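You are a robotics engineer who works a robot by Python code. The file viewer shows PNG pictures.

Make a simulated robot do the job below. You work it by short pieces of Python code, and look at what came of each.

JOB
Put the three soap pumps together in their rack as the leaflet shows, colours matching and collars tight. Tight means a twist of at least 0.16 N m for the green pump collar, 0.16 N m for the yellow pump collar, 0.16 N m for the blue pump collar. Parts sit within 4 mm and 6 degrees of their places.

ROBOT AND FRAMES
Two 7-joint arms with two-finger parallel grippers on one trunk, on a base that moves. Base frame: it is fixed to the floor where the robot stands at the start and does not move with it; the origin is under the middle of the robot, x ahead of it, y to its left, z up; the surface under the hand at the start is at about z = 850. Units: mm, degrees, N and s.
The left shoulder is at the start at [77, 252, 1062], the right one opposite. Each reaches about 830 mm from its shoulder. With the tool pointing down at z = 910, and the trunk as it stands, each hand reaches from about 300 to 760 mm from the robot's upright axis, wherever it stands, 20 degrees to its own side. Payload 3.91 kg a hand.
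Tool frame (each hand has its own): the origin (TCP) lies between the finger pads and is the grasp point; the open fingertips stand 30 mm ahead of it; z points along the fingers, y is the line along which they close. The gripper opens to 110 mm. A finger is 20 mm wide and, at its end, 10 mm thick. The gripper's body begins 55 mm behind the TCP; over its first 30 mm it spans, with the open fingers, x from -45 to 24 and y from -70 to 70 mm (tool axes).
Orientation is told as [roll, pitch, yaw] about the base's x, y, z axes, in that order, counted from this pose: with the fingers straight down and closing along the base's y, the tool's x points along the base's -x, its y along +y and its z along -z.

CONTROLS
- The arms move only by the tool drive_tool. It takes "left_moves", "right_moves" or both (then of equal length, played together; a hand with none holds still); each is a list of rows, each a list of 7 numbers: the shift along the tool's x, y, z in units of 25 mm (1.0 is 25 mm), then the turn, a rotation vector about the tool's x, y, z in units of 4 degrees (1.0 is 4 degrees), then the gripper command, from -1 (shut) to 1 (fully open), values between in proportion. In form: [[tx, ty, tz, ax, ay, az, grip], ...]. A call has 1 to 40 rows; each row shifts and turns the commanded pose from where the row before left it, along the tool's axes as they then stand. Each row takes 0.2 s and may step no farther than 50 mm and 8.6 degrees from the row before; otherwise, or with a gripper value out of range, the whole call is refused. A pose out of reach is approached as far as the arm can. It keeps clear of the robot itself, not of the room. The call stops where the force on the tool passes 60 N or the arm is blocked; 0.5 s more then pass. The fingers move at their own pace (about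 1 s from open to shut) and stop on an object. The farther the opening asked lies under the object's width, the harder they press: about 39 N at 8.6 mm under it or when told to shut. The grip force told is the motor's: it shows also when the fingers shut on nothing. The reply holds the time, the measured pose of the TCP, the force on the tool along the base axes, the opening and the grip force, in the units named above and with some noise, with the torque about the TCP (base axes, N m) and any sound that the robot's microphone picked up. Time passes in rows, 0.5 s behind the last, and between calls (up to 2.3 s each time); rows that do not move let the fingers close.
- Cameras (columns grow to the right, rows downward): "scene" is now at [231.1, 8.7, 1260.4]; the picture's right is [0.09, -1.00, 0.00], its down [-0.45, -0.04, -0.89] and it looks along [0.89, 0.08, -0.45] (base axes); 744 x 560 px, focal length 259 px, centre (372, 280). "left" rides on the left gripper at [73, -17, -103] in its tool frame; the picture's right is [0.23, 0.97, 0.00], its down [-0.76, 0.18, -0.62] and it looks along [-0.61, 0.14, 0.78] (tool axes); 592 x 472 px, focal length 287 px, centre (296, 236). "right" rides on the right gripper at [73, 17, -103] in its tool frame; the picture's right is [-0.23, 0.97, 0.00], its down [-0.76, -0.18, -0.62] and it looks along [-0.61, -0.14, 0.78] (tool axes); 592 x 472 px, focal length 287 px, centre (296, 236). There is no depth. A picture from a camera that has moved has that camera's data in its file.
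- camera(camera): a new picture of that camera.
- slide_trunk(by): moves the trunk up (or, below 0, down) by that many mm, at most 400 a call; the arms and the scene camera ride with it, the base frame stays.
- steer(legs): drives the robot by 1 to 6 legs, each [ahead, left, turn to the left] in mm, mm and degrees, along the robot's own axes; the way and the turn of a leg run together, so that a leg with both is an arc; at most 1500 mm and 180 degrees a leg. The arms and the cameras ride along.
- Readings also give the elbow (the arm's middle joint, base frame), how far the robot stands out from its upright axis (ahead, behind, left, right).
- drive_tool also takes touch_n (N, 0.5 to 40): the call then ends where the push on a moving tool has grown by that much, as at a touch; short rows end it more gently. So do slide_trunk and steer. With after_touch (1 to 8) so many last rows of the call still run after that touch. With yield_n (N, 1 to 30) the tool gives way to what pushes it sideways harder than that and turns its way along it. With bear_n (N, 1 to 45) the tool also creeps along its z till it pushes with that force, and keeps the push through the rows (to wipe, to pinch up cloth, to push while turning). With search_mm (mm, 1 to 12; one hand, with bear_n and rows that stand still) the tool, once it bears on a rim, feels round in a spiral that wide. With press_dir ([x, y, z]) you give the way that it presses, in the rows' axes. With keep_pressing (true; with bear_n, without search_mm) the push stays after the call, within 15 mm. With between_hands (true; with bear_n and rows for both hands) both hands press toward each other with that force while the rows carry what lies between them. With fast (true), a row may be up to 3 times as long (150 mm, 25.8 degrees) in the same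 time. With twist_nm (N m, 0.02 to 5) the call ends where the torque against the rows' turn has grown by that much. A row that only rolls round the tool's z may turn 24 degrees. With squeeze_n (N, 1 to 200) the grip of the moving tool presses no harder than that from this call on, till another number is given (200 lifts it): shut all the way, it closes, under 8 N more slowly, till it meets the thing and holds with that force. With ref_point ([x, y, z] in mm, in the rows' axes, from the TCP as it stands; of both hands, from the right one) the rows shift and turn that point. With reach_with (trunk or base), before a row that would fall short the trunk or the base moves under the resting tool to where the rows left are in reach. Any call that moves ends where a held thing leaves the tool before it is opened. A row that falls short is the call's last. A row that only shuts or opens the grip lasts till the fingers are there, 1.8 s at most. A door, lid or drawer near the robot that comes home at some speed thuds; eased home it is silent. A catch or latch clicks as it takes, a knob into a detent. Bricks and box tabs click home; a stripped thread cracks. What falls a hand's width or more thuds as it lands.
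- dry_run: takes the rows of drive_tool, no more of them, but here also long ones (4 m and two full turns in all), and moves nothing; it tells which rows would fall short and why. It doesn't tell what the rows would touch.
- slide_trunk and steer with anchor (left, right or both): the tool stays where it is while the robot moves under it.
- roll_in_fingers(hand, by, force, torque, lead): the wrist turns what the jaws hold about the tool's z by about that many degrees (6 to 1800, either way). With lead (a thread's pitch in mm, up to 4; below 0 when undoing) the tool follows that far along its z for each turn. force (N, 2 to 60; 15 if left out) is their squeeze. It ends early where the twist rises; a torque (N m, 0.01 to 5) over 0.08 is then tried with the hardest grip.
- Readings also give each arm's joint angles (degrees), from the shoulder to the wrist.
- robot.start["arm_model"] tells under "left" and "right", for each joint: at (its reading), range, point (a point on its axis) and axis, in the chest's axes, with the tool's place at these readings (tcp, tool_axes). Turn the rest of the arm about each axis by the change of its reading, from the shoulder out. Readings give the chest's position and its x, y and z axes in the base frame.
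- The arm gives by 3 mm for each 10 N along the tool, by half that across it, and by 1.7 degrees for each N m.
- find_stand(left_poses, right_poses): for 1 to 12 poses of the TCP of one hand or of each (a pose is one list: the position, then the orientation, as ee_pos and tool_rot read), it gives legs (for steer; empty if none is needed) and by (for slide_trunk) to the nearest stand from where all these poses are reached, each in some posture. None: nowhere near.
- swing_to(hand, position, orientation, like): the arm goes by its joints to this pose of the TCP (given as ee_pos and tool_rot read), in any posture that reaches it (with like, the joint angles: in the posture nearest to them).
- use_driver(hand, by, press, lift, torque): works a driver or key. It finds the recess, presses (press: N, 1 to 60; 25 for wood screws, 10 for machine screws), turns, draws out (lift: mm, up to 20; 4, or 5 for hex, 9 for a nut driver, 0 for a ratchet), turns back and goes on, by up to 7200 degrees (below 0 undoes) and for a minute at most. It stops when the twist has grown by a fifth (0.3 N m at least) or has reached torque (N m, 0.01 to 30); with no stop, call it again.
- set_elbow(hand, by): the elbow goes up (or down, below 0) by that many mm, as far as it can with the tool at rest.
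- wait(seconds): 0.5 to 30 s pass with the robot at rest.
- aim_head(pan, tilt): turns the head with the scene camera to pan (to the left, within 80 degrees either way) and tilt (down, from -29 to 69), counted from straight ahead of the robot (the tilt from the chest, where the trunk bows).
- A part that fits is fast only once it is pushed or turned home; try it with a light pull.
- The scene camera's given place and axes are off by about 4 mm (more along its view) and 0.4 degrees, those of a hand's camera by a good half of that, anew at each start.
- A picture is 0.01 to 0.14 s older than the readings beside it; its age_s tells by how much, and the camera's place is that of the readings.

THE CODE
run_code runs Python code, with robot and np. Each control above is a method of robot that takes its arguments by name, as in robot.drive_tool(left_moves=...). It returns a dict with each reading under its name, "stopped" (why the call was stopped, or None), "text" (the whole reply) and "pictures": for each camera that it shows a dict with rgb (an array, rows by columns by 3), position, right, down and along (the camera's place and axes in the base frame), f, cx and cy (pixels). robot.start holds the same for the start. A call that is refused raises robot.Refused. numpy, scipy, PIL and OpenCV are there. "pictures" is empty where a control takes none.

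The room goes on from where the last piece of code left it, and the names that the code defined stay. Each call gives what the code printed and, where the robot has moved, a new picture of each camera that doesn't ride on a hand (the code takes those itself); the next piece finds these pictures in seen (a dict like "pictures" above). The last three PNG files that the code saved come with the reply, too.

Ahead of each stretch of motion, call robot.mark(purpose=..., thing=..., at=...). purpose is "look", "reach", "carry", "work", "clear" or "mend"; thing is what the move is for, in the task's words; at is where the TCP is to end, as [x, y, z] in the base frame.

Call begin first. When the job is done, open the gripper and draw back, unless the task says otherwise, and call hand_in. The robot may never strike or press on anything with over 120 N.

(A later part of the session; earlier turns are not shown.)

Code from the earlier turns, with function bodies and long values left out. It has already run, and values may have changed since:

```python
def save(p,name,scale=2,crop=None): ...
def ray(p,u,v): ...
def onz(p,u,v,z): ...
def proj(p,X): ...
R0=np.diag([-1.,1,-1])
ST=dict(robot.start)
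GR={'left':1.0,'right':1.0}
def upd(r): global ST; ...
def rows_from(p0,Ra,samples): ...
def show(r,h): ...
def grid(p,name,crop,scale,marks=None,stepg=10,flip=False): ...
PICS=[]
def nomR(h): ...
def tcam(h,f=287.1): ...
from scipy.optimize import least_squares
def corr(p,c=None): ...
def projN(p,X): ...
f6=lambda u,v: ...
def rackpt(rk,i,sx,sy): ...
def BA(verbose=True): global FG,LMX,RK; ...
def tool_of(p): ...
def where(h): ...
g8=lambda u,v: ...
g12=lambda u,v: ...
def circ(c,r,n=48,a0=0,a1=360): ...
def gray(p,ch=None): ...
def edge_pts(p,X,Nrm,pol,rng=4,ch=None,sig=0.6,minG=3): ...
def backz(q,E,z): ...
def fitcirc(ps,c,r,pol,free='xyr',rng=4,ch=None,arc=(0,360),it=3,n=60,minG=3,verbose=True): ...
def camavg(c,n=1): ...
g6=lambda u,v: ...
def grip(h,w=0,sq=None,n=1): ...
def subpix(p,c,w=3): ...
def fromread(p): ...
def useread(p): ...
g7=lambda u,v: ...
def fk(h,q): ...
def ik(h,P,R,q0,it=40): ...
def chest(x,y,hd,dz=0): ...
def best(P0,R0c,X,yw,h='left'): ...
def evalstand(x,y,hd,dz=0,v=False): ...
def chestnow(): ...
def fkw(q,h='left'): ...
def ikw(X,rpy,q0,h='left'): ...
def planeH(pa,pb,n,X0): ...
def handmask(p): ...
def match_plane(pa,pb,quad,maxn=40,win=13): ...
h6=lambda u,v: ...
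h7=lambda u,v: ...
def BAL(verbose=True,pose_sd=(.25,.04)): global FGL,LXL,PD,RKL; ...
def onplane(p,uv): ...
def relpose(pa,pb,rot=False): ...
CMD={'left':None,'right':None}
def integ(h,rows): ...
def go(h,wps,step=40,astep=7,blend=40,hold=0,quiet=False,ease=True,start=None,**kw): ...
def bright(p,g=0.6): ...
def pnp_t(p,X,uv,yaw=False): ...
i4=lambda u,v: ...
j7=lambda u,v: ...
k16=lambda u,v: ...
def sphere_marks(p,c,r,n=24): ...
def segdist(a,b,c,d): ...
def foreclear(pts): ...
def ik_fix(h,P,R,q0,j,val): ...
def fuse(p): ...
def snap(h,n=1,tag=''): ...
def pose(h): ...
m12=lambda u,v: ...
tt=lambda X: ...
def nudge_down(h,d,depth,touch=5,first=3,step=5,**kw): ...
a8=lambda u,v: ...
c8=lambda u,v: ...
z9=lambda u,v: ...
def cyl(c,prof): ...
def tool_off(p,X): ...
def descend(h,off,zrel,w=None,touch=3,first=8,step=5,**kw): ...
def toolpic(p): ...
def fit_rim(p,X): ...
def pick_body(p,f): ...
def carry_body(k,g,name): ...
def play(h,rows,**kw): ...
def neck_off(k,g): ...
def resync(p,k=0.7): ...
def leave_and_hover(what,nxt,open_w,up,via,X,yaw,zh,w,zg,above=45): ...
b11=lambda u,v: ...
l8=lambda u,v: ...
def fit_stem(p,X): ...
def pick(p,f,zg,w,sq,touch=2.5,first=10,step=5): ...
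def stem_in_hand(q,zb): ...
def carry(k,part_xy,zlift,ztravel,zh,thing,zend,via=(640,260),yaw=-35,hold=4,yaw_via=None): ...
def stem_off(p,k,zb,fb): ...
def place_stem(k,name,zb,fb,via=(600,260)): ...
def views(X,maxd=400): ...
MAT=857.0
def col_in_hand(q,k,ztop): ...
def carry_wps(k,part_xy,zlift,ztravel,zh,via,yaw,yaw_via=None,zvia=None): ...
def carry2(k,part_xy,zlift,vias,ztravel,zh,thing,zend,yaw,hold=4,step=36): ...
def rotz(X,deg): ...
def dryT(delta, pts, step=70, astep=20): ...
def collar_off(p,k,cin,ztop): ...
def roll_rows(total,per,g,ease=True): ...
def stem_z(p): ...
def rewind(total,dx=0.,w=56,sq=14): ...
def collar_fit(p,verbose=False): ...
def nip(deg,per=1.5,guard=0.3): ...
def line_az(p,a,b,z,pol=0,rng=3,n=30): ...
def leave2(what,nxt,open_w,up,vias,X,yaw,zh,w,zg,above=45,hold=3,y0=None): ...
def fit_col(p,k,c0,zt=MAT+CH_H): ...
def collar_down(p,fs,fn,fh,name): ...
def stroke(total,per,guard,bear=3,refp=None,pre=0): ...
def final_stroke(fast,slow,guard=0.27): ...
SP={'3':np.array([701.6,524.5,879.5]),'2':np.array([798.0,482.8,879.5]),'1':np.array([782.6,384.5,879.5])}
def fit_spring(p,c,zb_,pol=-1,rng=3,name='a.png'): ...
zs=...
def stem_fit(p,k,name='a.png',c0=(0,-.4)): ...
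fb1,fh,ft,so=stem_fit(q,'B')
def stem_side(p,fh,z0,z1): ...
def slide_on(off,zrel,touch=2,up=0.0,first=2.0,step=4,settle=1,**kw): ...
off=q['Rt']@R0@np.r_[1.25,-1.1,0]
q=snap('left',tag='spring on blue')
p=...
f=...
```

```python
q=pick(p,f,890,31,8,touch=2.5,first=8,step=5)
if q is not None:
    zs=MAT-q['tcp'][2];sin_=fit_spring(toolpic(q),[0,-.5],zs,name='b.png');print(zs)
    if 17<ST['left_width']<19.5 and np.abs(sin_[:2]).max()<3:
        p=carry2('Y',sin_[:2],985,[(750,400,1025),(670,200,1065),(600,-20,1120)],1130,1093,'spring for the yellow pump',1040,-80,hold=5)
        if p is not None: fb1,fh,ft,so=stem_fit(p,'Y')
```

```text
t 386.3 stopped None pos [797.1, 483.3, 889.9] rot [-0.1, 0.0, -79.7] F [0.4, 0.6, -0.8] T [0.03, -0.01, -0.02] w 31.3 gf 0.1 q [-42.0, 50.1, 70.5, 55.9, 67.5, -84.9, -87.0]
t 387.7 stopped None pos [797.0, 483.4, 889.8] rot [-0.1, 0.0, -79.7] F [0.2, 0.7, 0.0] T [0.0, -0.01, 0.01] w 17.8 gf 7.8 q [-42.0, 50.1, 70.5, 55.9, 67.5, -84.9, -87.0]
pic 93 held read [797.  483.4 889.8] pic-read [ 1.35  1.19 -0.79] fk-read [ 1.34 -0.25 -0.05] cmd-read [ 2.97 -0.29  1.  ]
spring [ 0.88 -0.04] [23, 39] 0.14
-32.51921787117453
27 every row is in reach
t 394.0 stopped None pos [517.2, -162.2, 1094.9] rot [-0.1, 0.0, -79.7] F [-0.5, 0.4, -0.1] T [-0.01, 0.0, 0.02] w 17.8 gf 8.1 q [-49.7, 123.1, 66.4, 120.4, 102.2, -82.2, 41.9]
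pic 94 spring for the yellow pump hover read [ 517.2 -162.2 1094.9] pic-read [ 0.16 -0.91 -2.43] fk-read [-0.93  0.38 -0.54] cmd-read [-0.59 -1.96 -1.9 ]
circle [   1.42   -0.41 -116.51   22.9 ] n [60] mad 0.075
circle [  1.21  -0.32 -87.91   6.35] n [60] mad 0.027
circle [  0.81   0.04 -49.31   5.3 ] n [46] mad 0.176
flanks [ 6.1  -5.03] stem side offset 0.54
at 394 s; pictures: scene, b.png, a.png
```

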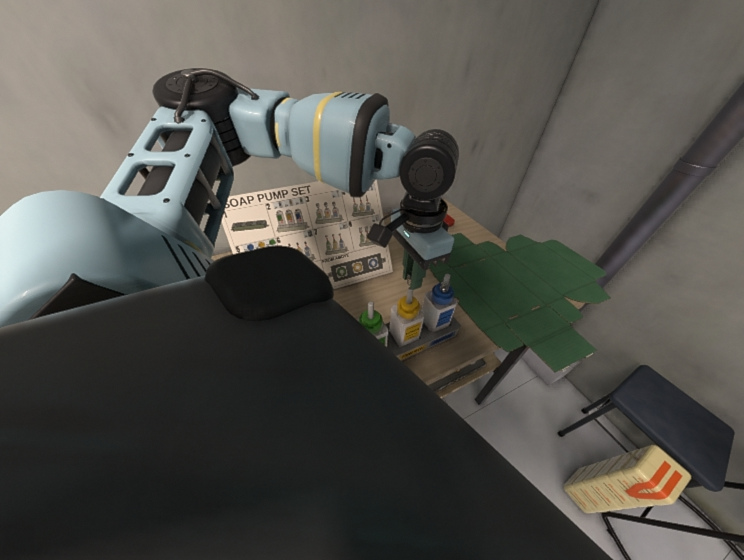

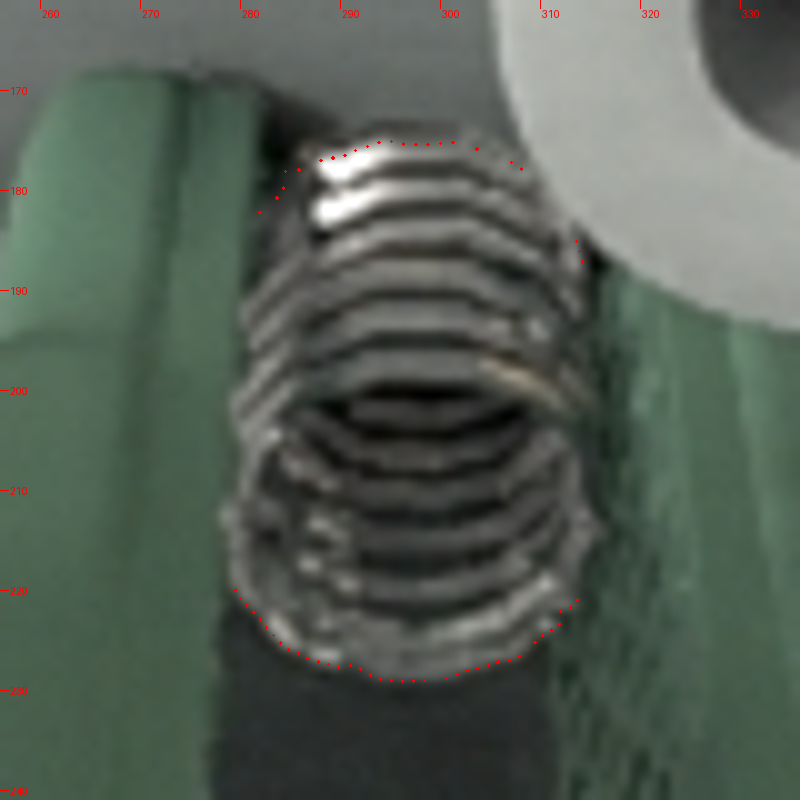

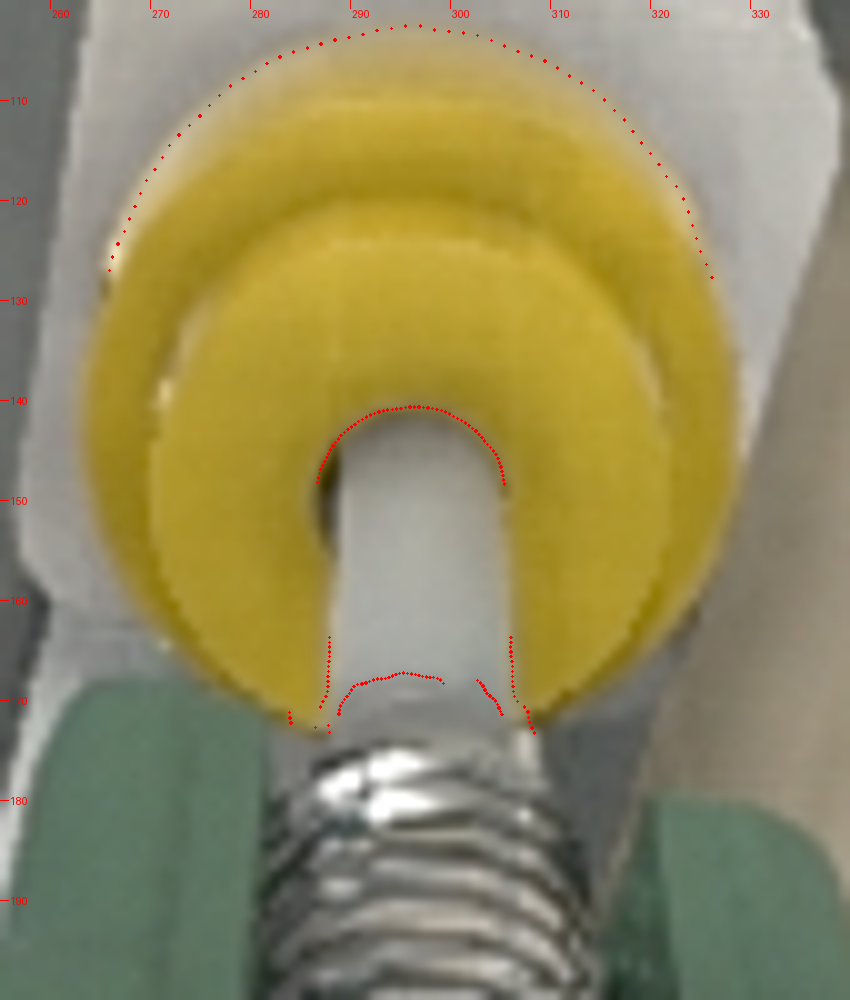

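```python
def spring_down(p,fh,ft,so,name):
    tgt=(fh[:2]+so)*.5+ft[:2]*.5
    off=p['Rt']@R0@np.r_[tgt-sin_[:2],0];lag=CMD['left'][0]-p['tcp'];off[:2]-=0.3*np.clip(lag[:2],-3,3);print(off,lag)
    r=descend('left',off,p['tcp'][2]+zs-1006+4,touch=2,first=6,step=4)
    q=snap('left',tag=name);grid(bright(q,.7),'a.png',(230,120,370,260),6);print(q['tcp'],'spring bottom',q['tcp'][2]+zs);return q
q=spring_down(p,fh,ft,so,'spring on yellow')
```

```text
[ 0.27  0.5  -0.  ] [-0.34 -1.79 -0.91]
t 398.0 stopped stopped in row 17 (left hand): the force on the tool changed by as much as was asked; the commanded pose now lies on the row's line, as far along as the tool got pos [517.6, -164.3, 1036.7] rot [-0.1, 0.0, -79.7] F [0.1, 0.0, 0.3] T [-0.02, 0.04, -0.03] w 17.8 gf 7.1 q [-48.5, 125.7, 54.8, 120.9, 98.0, -71.7, 42.6]
pic 95 spring on yellow read [ 517.6 -164.3 1036.7] pic-read [0.42 0.14 0.3 ] fk-read [0.03 0.39 1.41] cmd-read [-0.72  0.63  0.57]
[ 517.75 -164.12 1037.27] spring bottom 1004.7522035973955
at 398 s; pictures: scene, a.png
```

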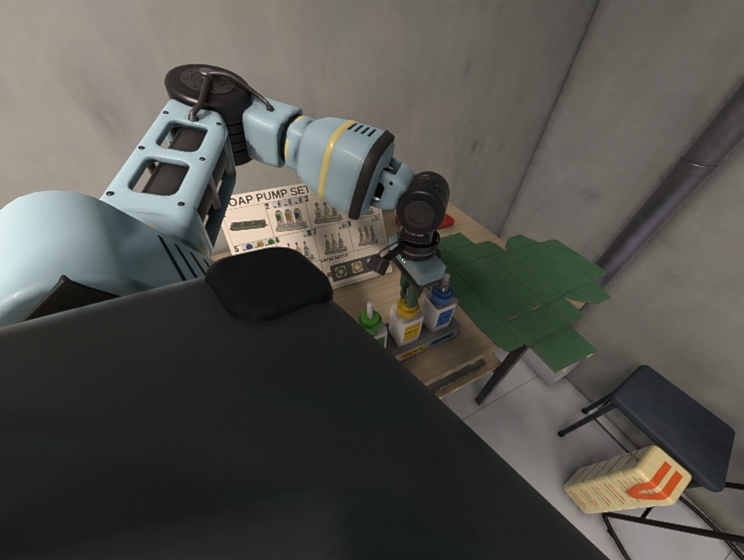

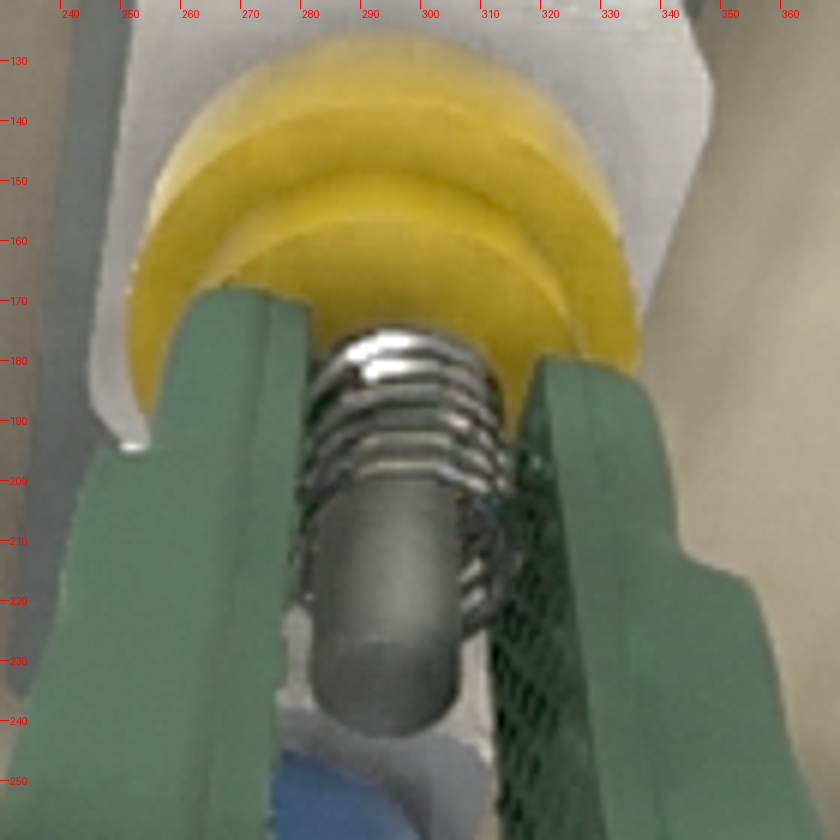

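```python
resync(q,.6)
p=leave2('spring on the yellow pump','spring for the green pump',34,1105,[(600,-10,1095),(675,220,1045),(745,340,1000)],SP['1'],-22,921,34,890,above=58,hold=4)
if p is not None:
    save(bright(p,.8),'c.png');f=fit_spring(p,SP['1'],MAT,rng=5)
```

```text
22 every row is in reach
t 398.6 stopped None pos [517.4, -164.1, 1036.9] rot [-0.1, 0.0, -79.7] F [-0.2, -0.3, -0.4] T [0.02, -0.03, 0.01] w 34.1 gf 0.1 q [-48.5, 125.7, 54.8, 120.9, 98.0, -71.7, 42.6]
t 403.7 stopped None pos [784.7, 386.1, 923.3] rot [0.1, -0.1, -22.1] F [0.7, 0.0, -0.2] T [-0.02, 0.01, 0.02] w 34.1 gf 0.1 q [-45.3, 46.8, 70.1, 81.2, 68.4, -90.7, -8.6]
pic 96 hover spring for the green pump read [784.7 386.1 923.3] pic-read [ 0.31 -1.11 -0.91] fk-read [ 1.59 -0.88 -0.07] cmd-read [-2.1 -1.6 -2.3]
spring [783.67 382.59] [35, 40] 0.25
at 404 s; pictures: scene, c.png, a.png
```

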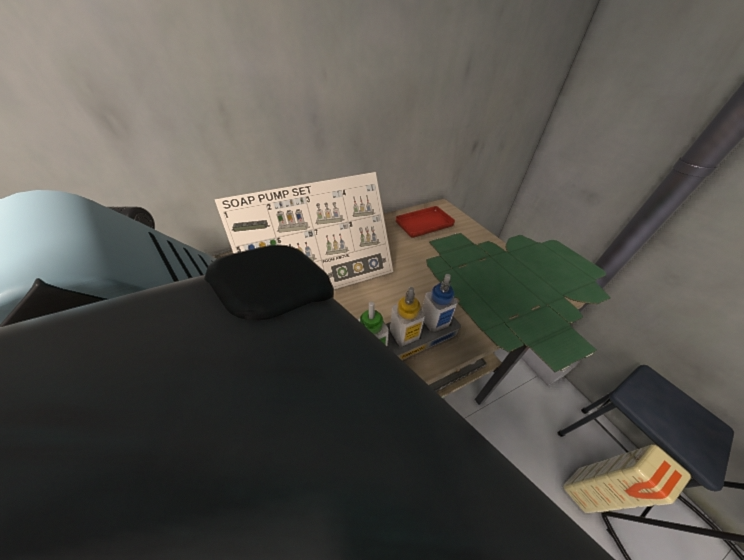

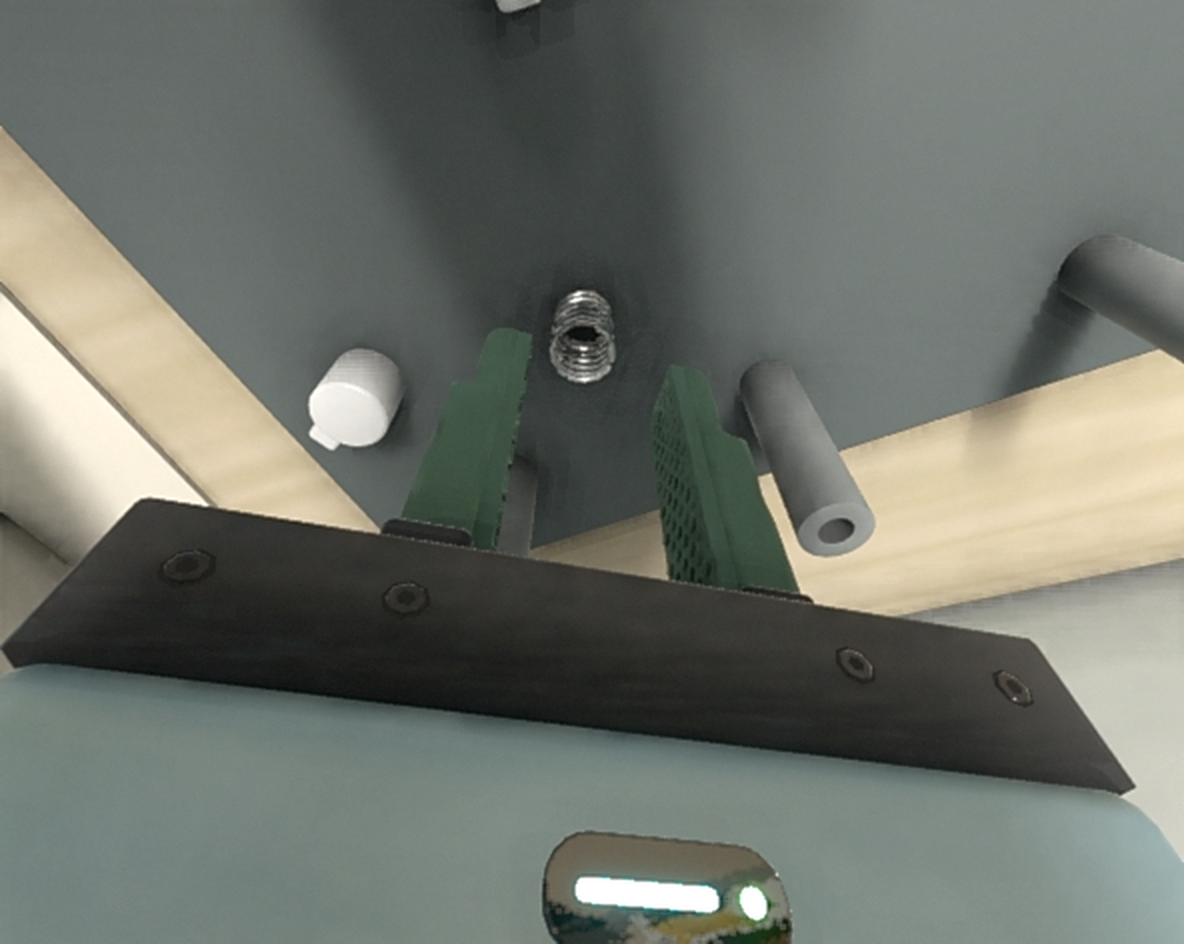

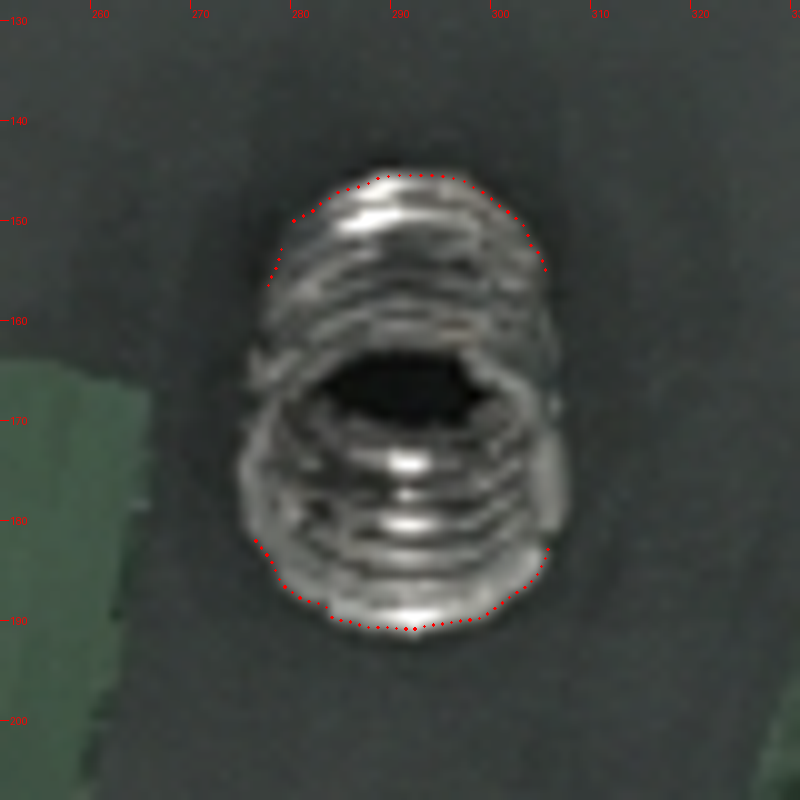

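```python
pH3=p
q=pick(p,f,891,31,8,touch=2.5,first=8,step=5)
if q is not None:
    pH3b=q
    zs=MAT-q['tcp'][2];sin_=fit_spring(toolpic(q),[0,-.5],zs,name='b.png');print(zs)
    if 17<ST['left_width']<19.5 and np.abs(sin_[:2]).max()<3:
        p=carry2('G',sin_[:2],980,[(735,330,1020),(660,190,1065),(580,0,1120)],1130,1093,'spring for the green pump',1040,-60,hold=5)
        if p is not None: fb1,fh,ft,so=stem_fit(p,'G')
```

```text
t 405.7 stopped None pos [782.6, 383.6, 889.5] rot [0.1, -0.1, -22.1] F [-0.1, 0.4, -0.7] T [0.02, 0.0, 0.0] w 31.5 gf 0.1 q [-42.7, 45.9, 65.1, 79.4, 67.0, -87.0, -9.1]
t 407.1 stopped None pos [782.6, 383.6, 889.7] rot [0.1, -0.1, -22.1] F [-0.7, 0.0, -0.4] T [0.01, -0.02, 0.0] w 18.2 gf 7.9 q [-42.7, 45.9, 65.2, 79.5, 67.0, -86.9, -9.1]
pic 97 held read [782.6 383.6 889.7] pic-read [-0.09 -0.94 -0.86] fk-read [ 0.81 -0.61  0.36] cmd-read [-0.61 -1.11 -0.67]
spring [ 1.62 -0.3 ] [31, 40] 0.27
-32.53196256684214
23 every row is in reach
t 412.4 stopped None pos [502.6, -76.8, 1097.0] rot [0.0, -0.1, -59.7] F [0.1, -0.1, 0.5] T [0.0, -0.04, -0.01] w 18.2 gf 7.3 q [-46.4, 109.0, 68.2, 137.0, 101.3, -87.8, 66.0]
pic 98 spring for the green pump hover read [ 502.6  -76.8 1097. ] pic-read [-0.8  -0.25 -0.3 ] fk-read [-0.41 -0.24 -0.09] cmd-read [-1.32  1.02 -4.  ]
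circle [  -0.3    -2.69 -119.47   22.9 ] n [60] mad 0.124
circle [ -0.18  -3.05 -90.87   6.35] n [60] mad 0.043
circle [ -3.3   -4.11 -52.27   5.3 ] n [19] mad 0.186
flanks [ 5.24 -5.79] stem side offset -0.27
at 412 s; pictures: scene, b.png, a.png
```

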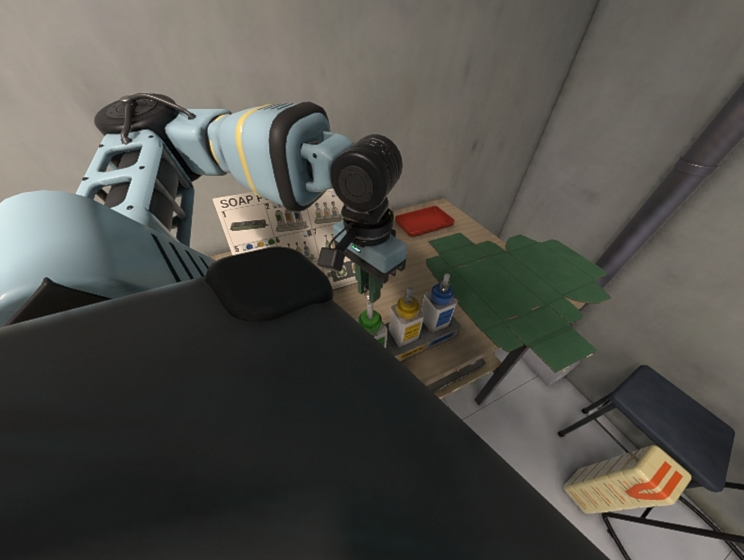

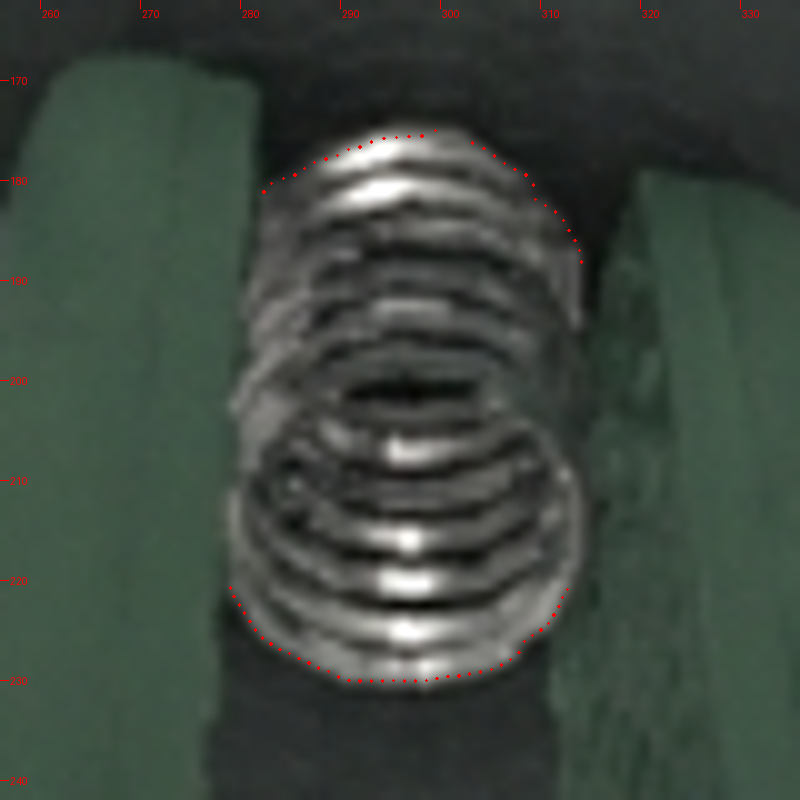

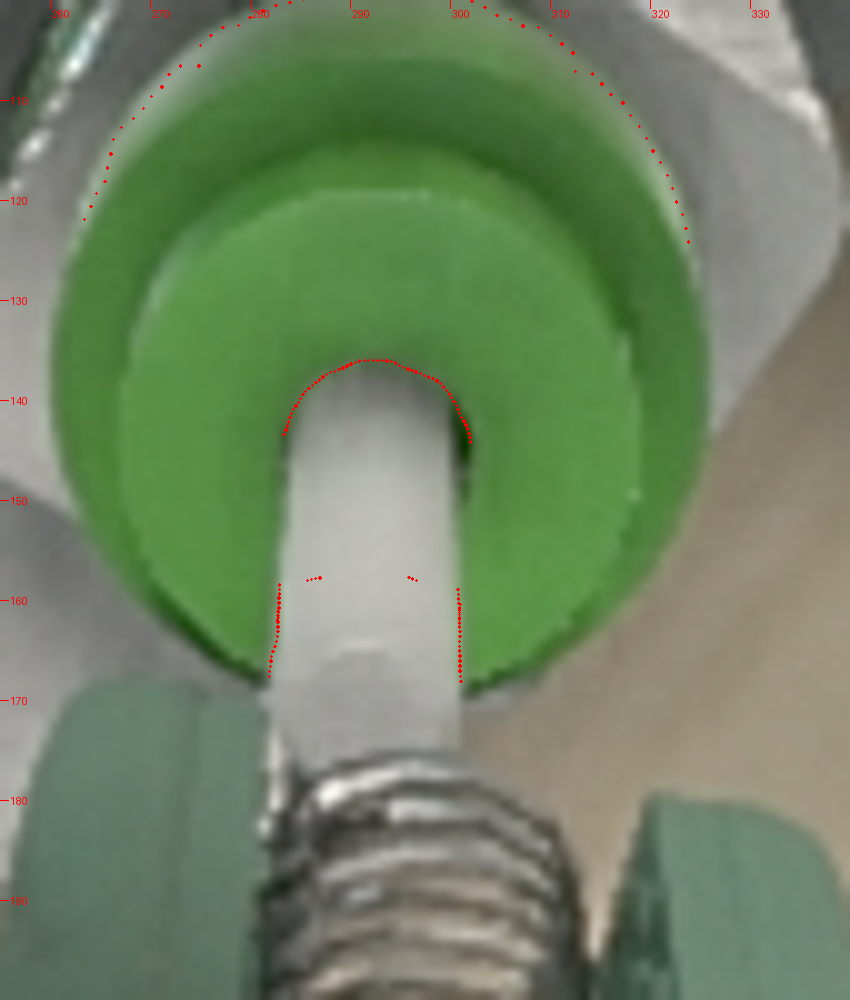

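```python
ft=np.array([0.0,-3.3,0,0])
tgt=(fh[:2]+so)*.5+ft[:2]*.5
off=p['Rt']@R0@np.r_[tgt-sin_[:2],0];lag=CMD['left'][0]-p['tcp'];off[:2]-=0.3*np.clip(lag[:2],-3,3);print(off,lag)
r=descend('left',off,p['tcp'][2]+zs-1006+4,touch=2,first=8,step=4)
q=snap('left',tag='spring on green');grid(bright(q,.7),'a.png',(230,120,370,260),6);print(q['tcp'],'spring bottom',q['tcp'][2]+zs)
```

```text
[-3.17 -0.42 -0.  ] [-0.91  1.18 -3.87]
t 416.4 stopped stopped in row 17 (left hand): the force on the tool changed by as much as was asked; the commanded pose now lies on the row's line, as far along as the tool got pos [496.9, -76.6, 1036.7] rot [0.0, -0.1, -59.7] F [-0.3, -0.2, -0.3] T [-0.02, -0.02, 0.03] w 18.2 gf 7.8 q [-46.9, 110.8, 56.3, 138.6, 92.0, -78.5, 68.4]
pic 99 spring on green read [ 496.9  -76.6 1036.7] pic-read [ 1.44  0.74 -0.22] fk-read [ 1.43 -0.87  0.86] cmd-read [1.21 0.4  0.21]
[ 497.86  -76.64 1036.91] spring bottom 1004.3803054778168
at 416 s; pictures: scene, a.png
```

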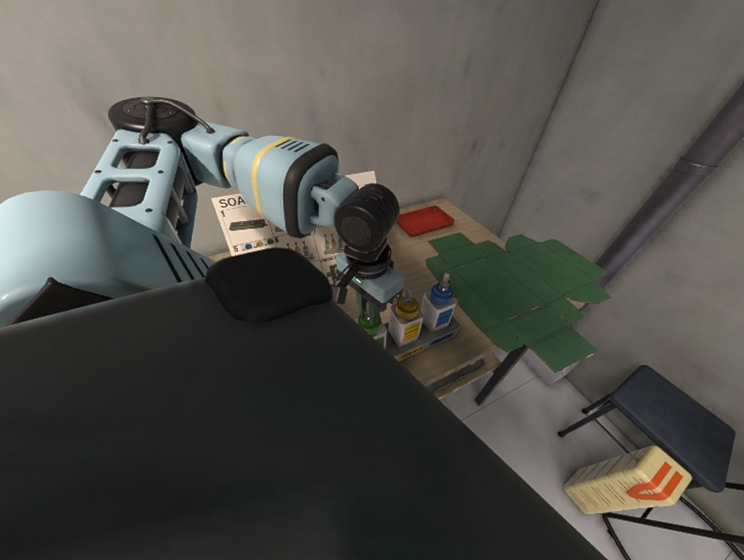

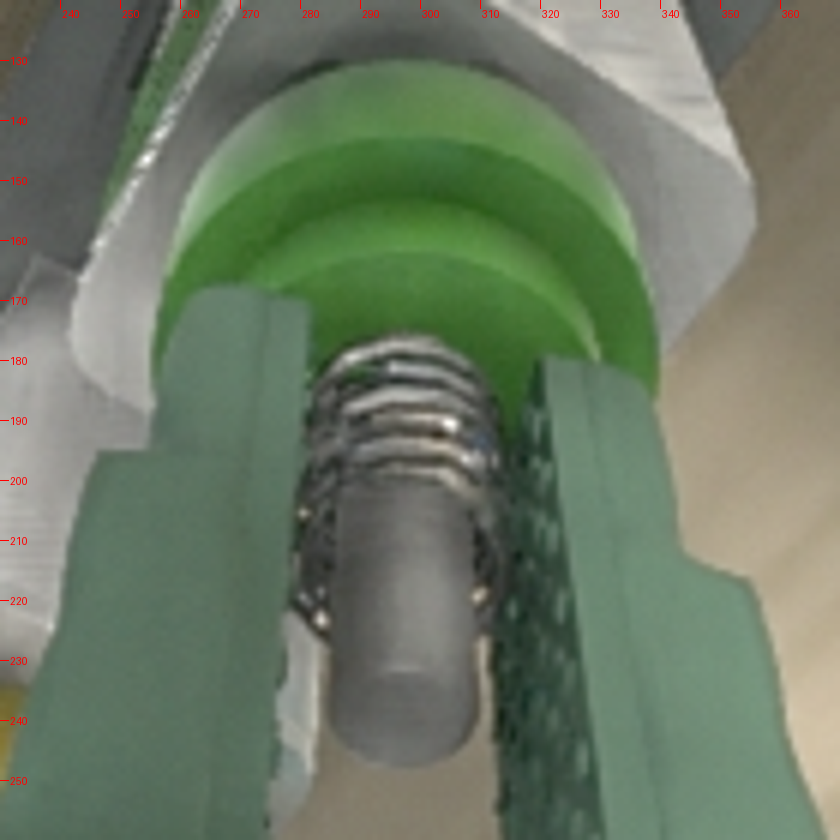

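```python
qS=q
Lc=np.array([785,-90,905.])
print(views(Lc,450))
grid(bright(PICS[60],.6),'a.png',(90,150,270,290),6)
grid(bright(pH3,1.2),'b.png',(140,160,220,240),10)
grid(bright(pH3b,1.2),'c.png',(110,180,220,270),8)
```

```text
[(267, 15, 186, 298), (304, 14, 205, 252), (341, 13, 216, 222), (405, 82, 147, 312), (407, 18, 331, 386), (407, 40, 433, 313), (407, 75, 188, 324), (411, 34, 511, 287), (416, 94, 562, 149), (416, 99, 456, 296), (419, 17, 329, 359), (421, 44, 364, 335), (422, 16, 327, 359), (422, 52, 424, 294), (423, 39, 427, 293), (423, 66, 207, 342), (425, 48, 498, 270), (425, 64, 208, 339), (427, 33, 497, 267), (428, 60, 200, 247), (428, 62, 200, 246), (429, 74, 196, 299), (430, 81, 158, 287), (432, 56, 361, 317), (435, 43, 361, 314), (446, 63, 215, 313), (448, 51, 417, 273), (449, 98, 437, 262)]
at 416 s; pictures: a.png, b.png, c.png
```

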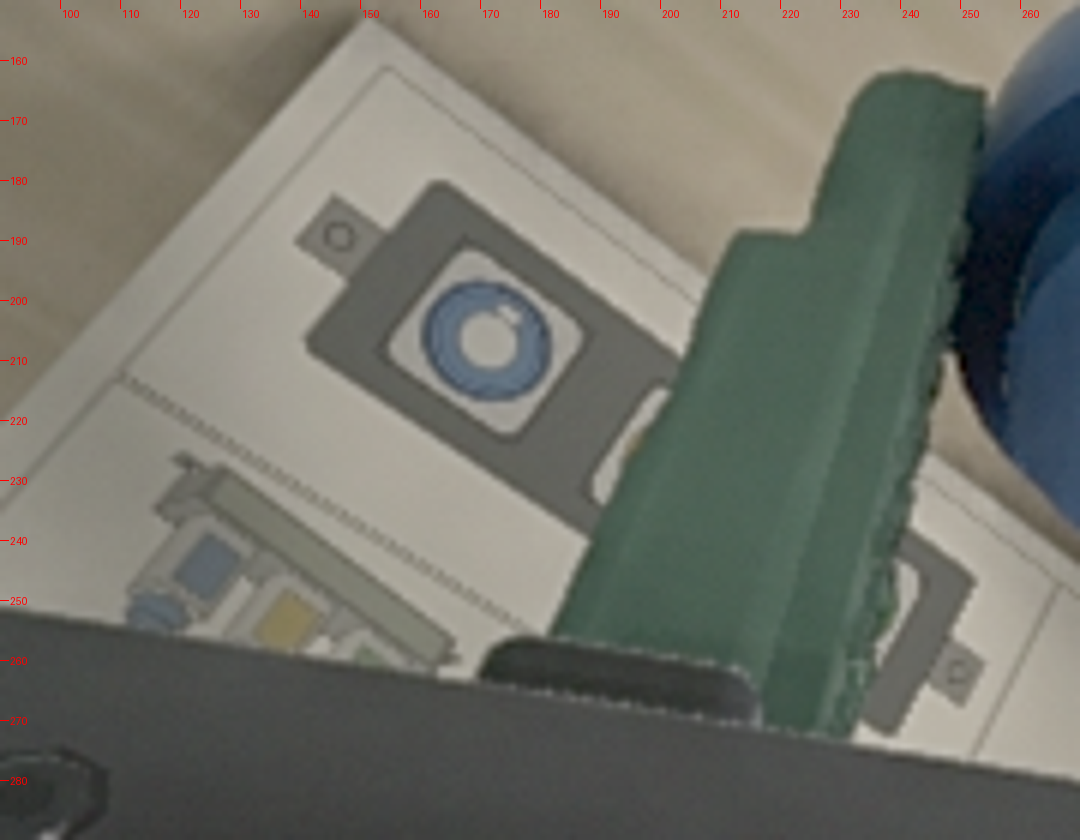

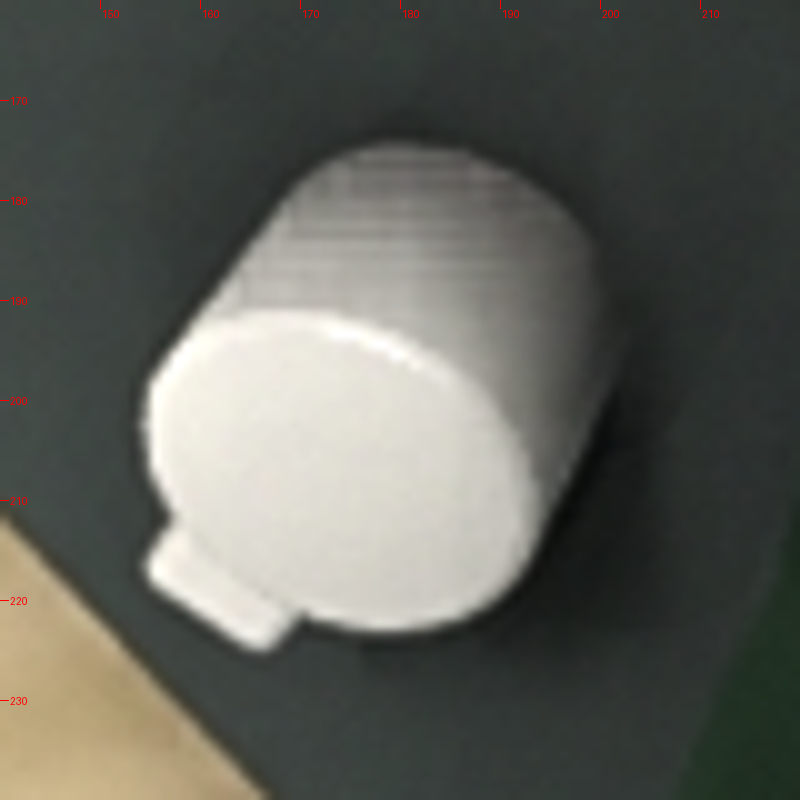

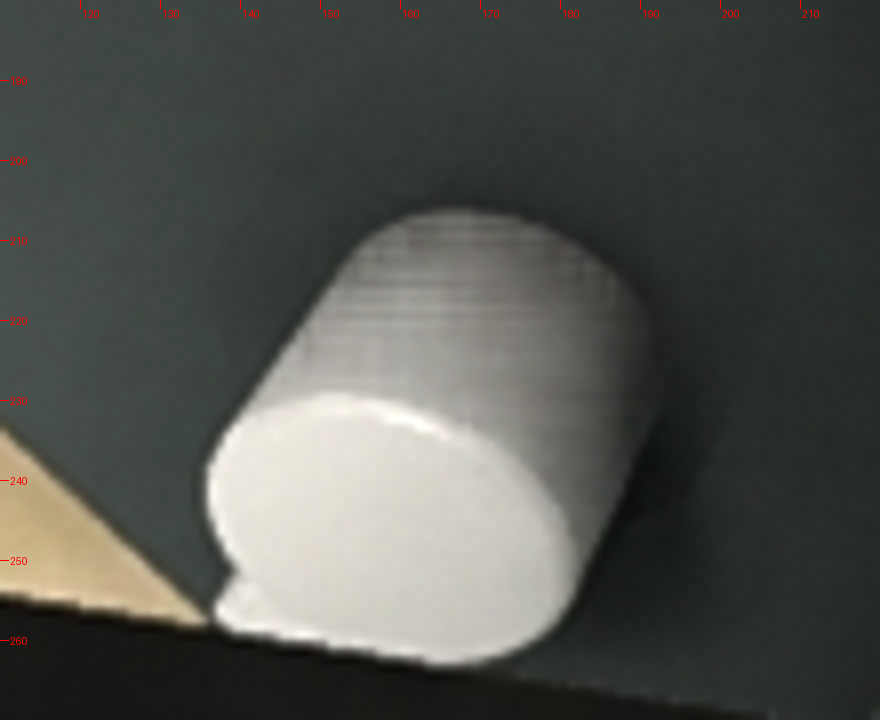

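```python
f3,E=fitcirc([pH3,pH3b],[792.2,309.4,880],11.6,-1,free='xy',rng=6,arc=(60,140))
f3,E=fitcirc([pH3,pH3b],f3[:3],11.6,-1,free='xyzr',rng=2.5,arc=(-180,180))
grid(bright(pH3,1.2),'b.png',(140,160,220,240),10,marks=[E[0]])
def spout(pp,c,uv1,uv2,z):
    a,b=onz(corr(pp),*uv1,z),onz(corr(pp),*uv2,z);m=(a+b)/2-c[:3];e=b-a;n=np.array([e[1],-e[0]]);n*=np.sign(n@m[:2])
    return np.round([np.degrees(np.arctan2(m[1],m[0])),np.degrees(np.arctan2(n[1],n[0])),np.hypot(*m[:2]),np.linalg.norm(e)],1)
for z in (876,878):
    print('h3',spout(pH3,f3,(154.3,216.6),(166.3,225.3),z))
    print('h1',spout(PICS[45],h1,(122.5,71.8),(132.8,85.5),z),spout(PICS[58],h1,(447,199.5),(442.5,215.5),z))
    print('h2',spout(PICS[45],h2,(216.5,149.7),(226,143.8),z),spout(PICS[58],h2,(452.5,294),(465,294),z))
```

```text
circle [792.06 311.6  880.    11.6 ] n [60, 60] mad 0.103
circle [793.37 309.9  878.29  11.35] n [51, 54] mad 0.08
h3 [-56.7 -59.1  16.9   8.7]
h1 [-78.9 -86.   15.    8.4] [-72.1 -81.7  14.1   8.8]
h2 [ 5.2  8.3 16.   8.6] [ 9.8  3.2 18.1  7.5]
h3 [-57.8 -59.1  15.1   8.6]
h1 [-77.8 -86.   14.    8.3] [-78.1 -81.7  15.1   8.7]
h2 [ 8.2  8.3 15.6  8.5] [ 4.4  3.2 15.6  7.4]
at 416 s; pictures: b.png
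```

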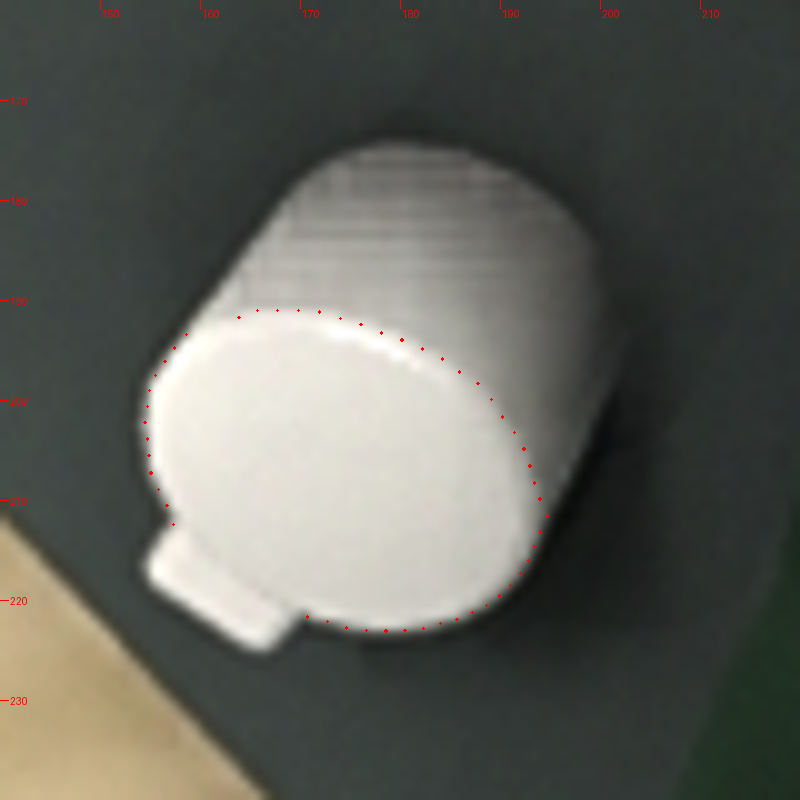

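```python
resync(qS,.6)
HD={'2':(np.array([691.5,380.8,879]),7),'1':(np.array([645.6,365.2,879]),-81),'3':(np.array([793.2,310.2,879]),-58)}
X,az=HD['2']
p=leave2('spring on the green pump','head for the blue pump',34,1105,[(590,20,1092),(655,220,1035)],X,az,920,38,890.5,above=62,hold=4)
HR=11.4;HH=22.0
def fit_head(p,c,ztop,az,name='a.png',pol=-1,rng=4):
    q=corr(p);a=np.degrees(np.arctan2(*(p['position']-np.r_[c[:2],ztop])[[1,0]]))
    c=np.array(c[:2],float)
    for it in range(3):
        Es=[];zs_=[]
        for z,a0,a1 in [(ztop-HH,a-75,a+75),(ztop-.4,az+32,az+75),(ztop-.4,az-75,az-32)]:
            cc=np.r_[c,z];X=circ(cc,HR,30,a0,a1);Es.append(edge_pts(p,X,(X-cc)/HR,pol,rng if it==0 else 1.5,None,minG=1.5));zs_.append(z)
        def res(x): return np.concatenate([np.linalg.norm(backz(q,E,z)[:,:2]-x,axis=1)-HR for E,z in zip(Es,zs_) if len(E)])
        o=least_squares(res,c,loss='cauchy',f_scale=.2);c=o.x
    mad=np.median(np.abs(o.fun))
    # spout: its two sides and its tip
    zsp=ztop-2.2;azn=az
    for it in range(3):
        d=np.array([np.cos(np.radians(azn)),np.sin(np.radians(azn)),0]);n=np.array([-d[1],d[0],0]);cc=np.r_[c,zsp];S_=[];ys=[]
        for s in (1,-1):
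            X=np.array([cc+d*t+s*4.3*n for t in np.linspace(13.6,15.2,8)]);E=edge_pts(p,X,np.tile(s*n,(8,1)),pol,4 if it==0 else 2,None,minG=1.5);S_.append(E)
            ys.append(np.median((backz(q,E,zsp)-cc)@n) if len(E) else np.nan)
        X=np.array([cc+d*16+n*t for t in np.linspace(-3,3,14)]);E=edge_pts(p,X,np.tile(d,(14,1)),pol,3,None,minG=1.5);S_.append(E)
        W=backz(q,E,zsp)-cc;sl=np.polyfit(W@n,W@d,1)
        az_t=azn-np.degrees(np.arctan(sl[0]))
        if np.isfinite(np.mean(ys)): azn+=np.degrees(np.mean(ys)/14.4)
    u,v=proj(q,[*c,ztop-8]);grid(bright(p,.9),name,(u-45,v-45,u+45,v+45),10,marks=Es+S_)
    print('head',c.round(2),'mad',mad.round(2),'spout by sides',round(azn,1),np.round(ys,2),'by tip',round(az_t,1),'len',sl[1].round(1))
    return np.r_[c,ztop],azn,az_t
if p is not None:
    save(bright(p,.8),'c.png');f,az1,az2=fit_head(p,X,879,az)
```

```text
19 every row is in reach
t 416.9 stopped None pos [496.8, -76.4, 1036.8] rot [0.0, -0.1, -59.7] F [0.3, -0.1, 0.2] T [0.01, 0.01, 0.02] w 33.9 gf 0.2 q [-46.9, 110.8, 56.3, 138.7, 92.0, -78.5, 68.4]
t 421.4 stopped None pos [693.6, 382.5, 920.6] rot [-0.1, 0.0, 6.9] F [0.4, 0.1, 0.6] T [-0.01, -0.02, 0.02] w 37.3 gf 0.0 q [-48.2, 30.8, 73.6, 103.2, 66.4, -94.4, 25.3]
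pic 100 hover head for the blue pump read [693.6 382.5 920.6] pic-read [-1.51 -0.76 -0.65] fk-read [-1.82 -0.64 -0.84] cmd-read [-2.1 -1.7 -0.6]
head [691.62 381.53] mad 0.05 spout by sides 5.3 [ 4.56 -4.56] by tip 5.1 len 16.7
at 421 s; pictures: scene, c.png, a.png
```

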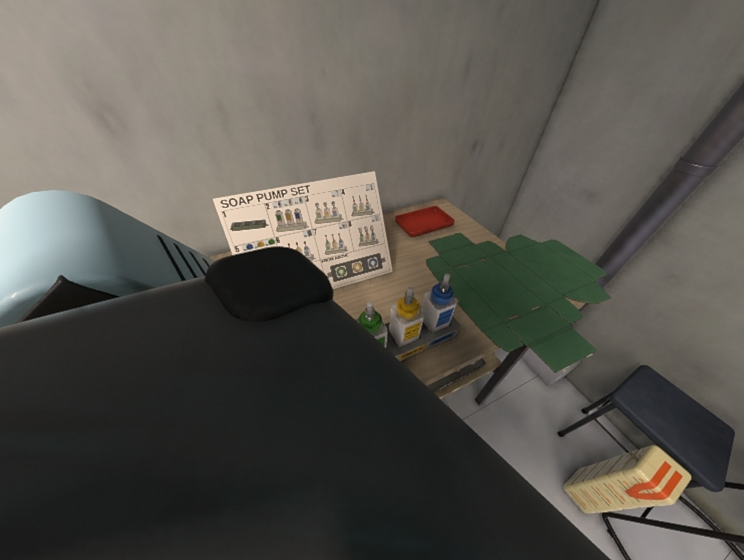

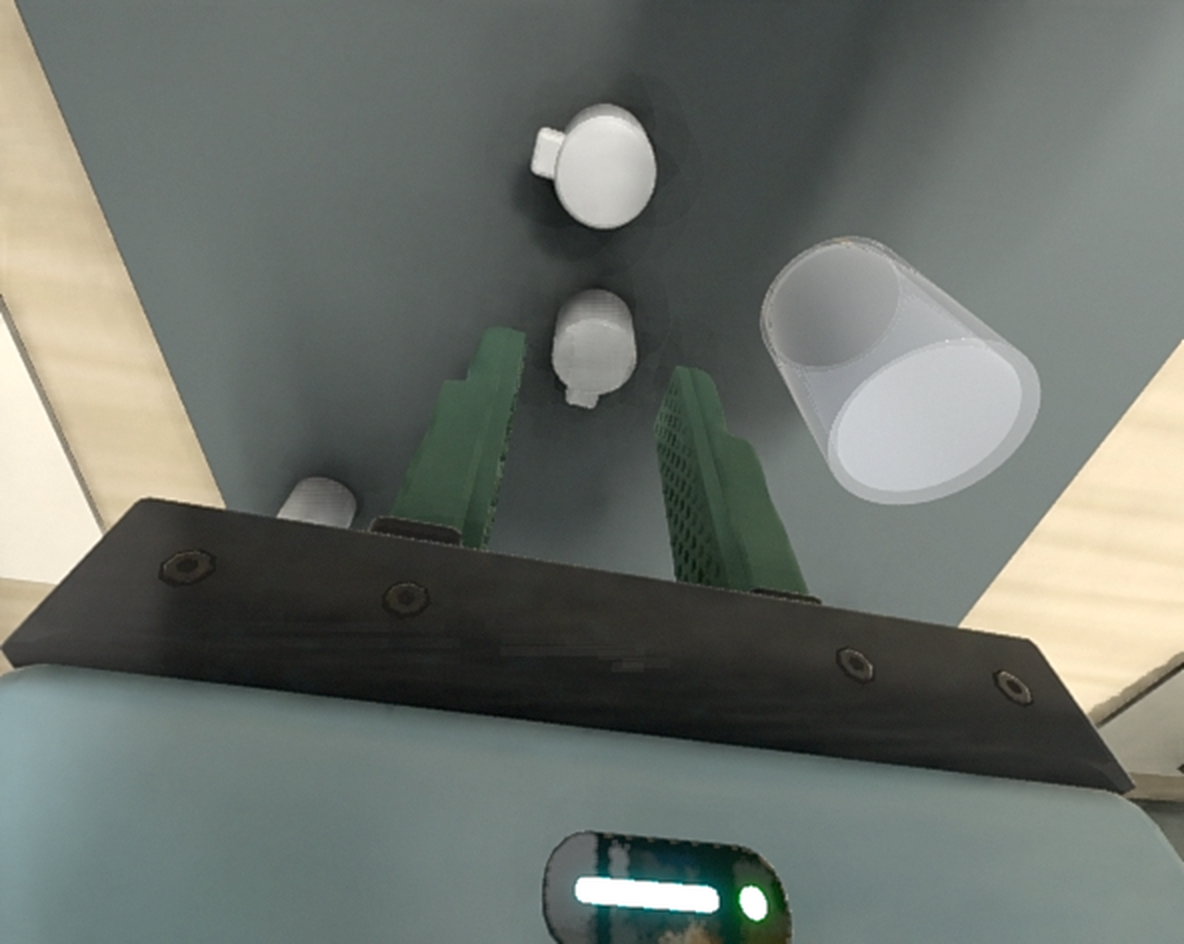

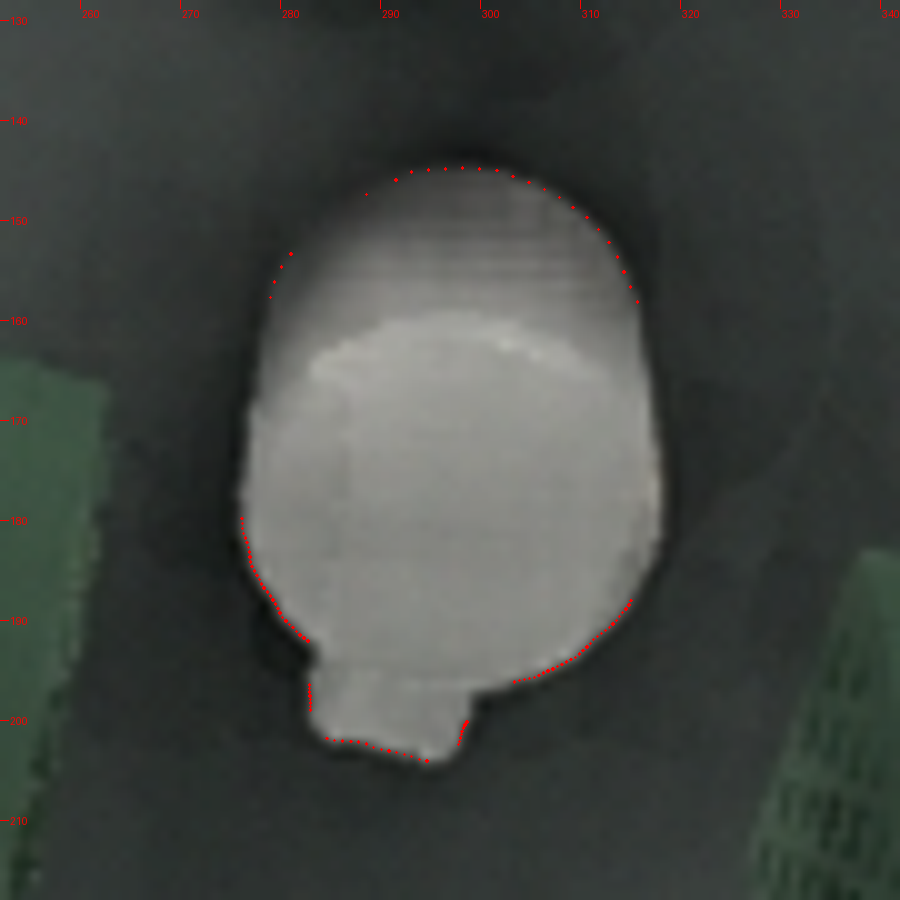

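```python
f1,a1,a2=fit_head(p,HD['1'][0],879,-81,name='c.png');HD['1']=(f1,(a1+a2)/2)
q=pick(p,f,891,36,22,touch=2.5,first=8,step=5)
if q is not None:
    zh_=879-q['tcp'][2];hin,ha1,ha2=fit_head(toolpic(q),[0,-.4],zh_,-2,name='b.png');print(zh_)
```

```text
head [648.36 368.17] mad 0.05 spout by sides -85.6 [4.26  nan] by tip -86.4 len 16.3
t 423.4 stopped None pos [692.0, 383.2, 892.9] rot [-0.1, 0.0, 6.9] F [0.5, 0.0, 0.2] T [0.0, 0.0, 0.01] w 36.0 gf 0.0 q [-46.5, 30.1, 70.0, 101.0, 64.2, -91.2, 24.2]
t 424.5 stopped None pos [691.2, 383.1, 892.3] rot [-0.1, 0.0, 6.9] F [-0.4, 0.8, 0.7] T [0.02, 0.02, 0.01] w 22.1 gf 18.9 q [-46.5, 30.1, 70.1, 101.1, 64.3, -91.3, 24.2]
pic 101 held read [691.2 383.1 892.3] pic-read [ 0.08 -0.06  1.21] fk-read [ 0.16 -0.35  0.57] cmd-read [-0.34 -1.84 -1.4 ]
head [ 0.32 -0.33] mad 0.09 spout by sides -1.6 [ 4.58 -4.58] by tip -1.3 len 16.8
-13.894398195953386
at 425 s; pictures: scene, c.png, b.png
```

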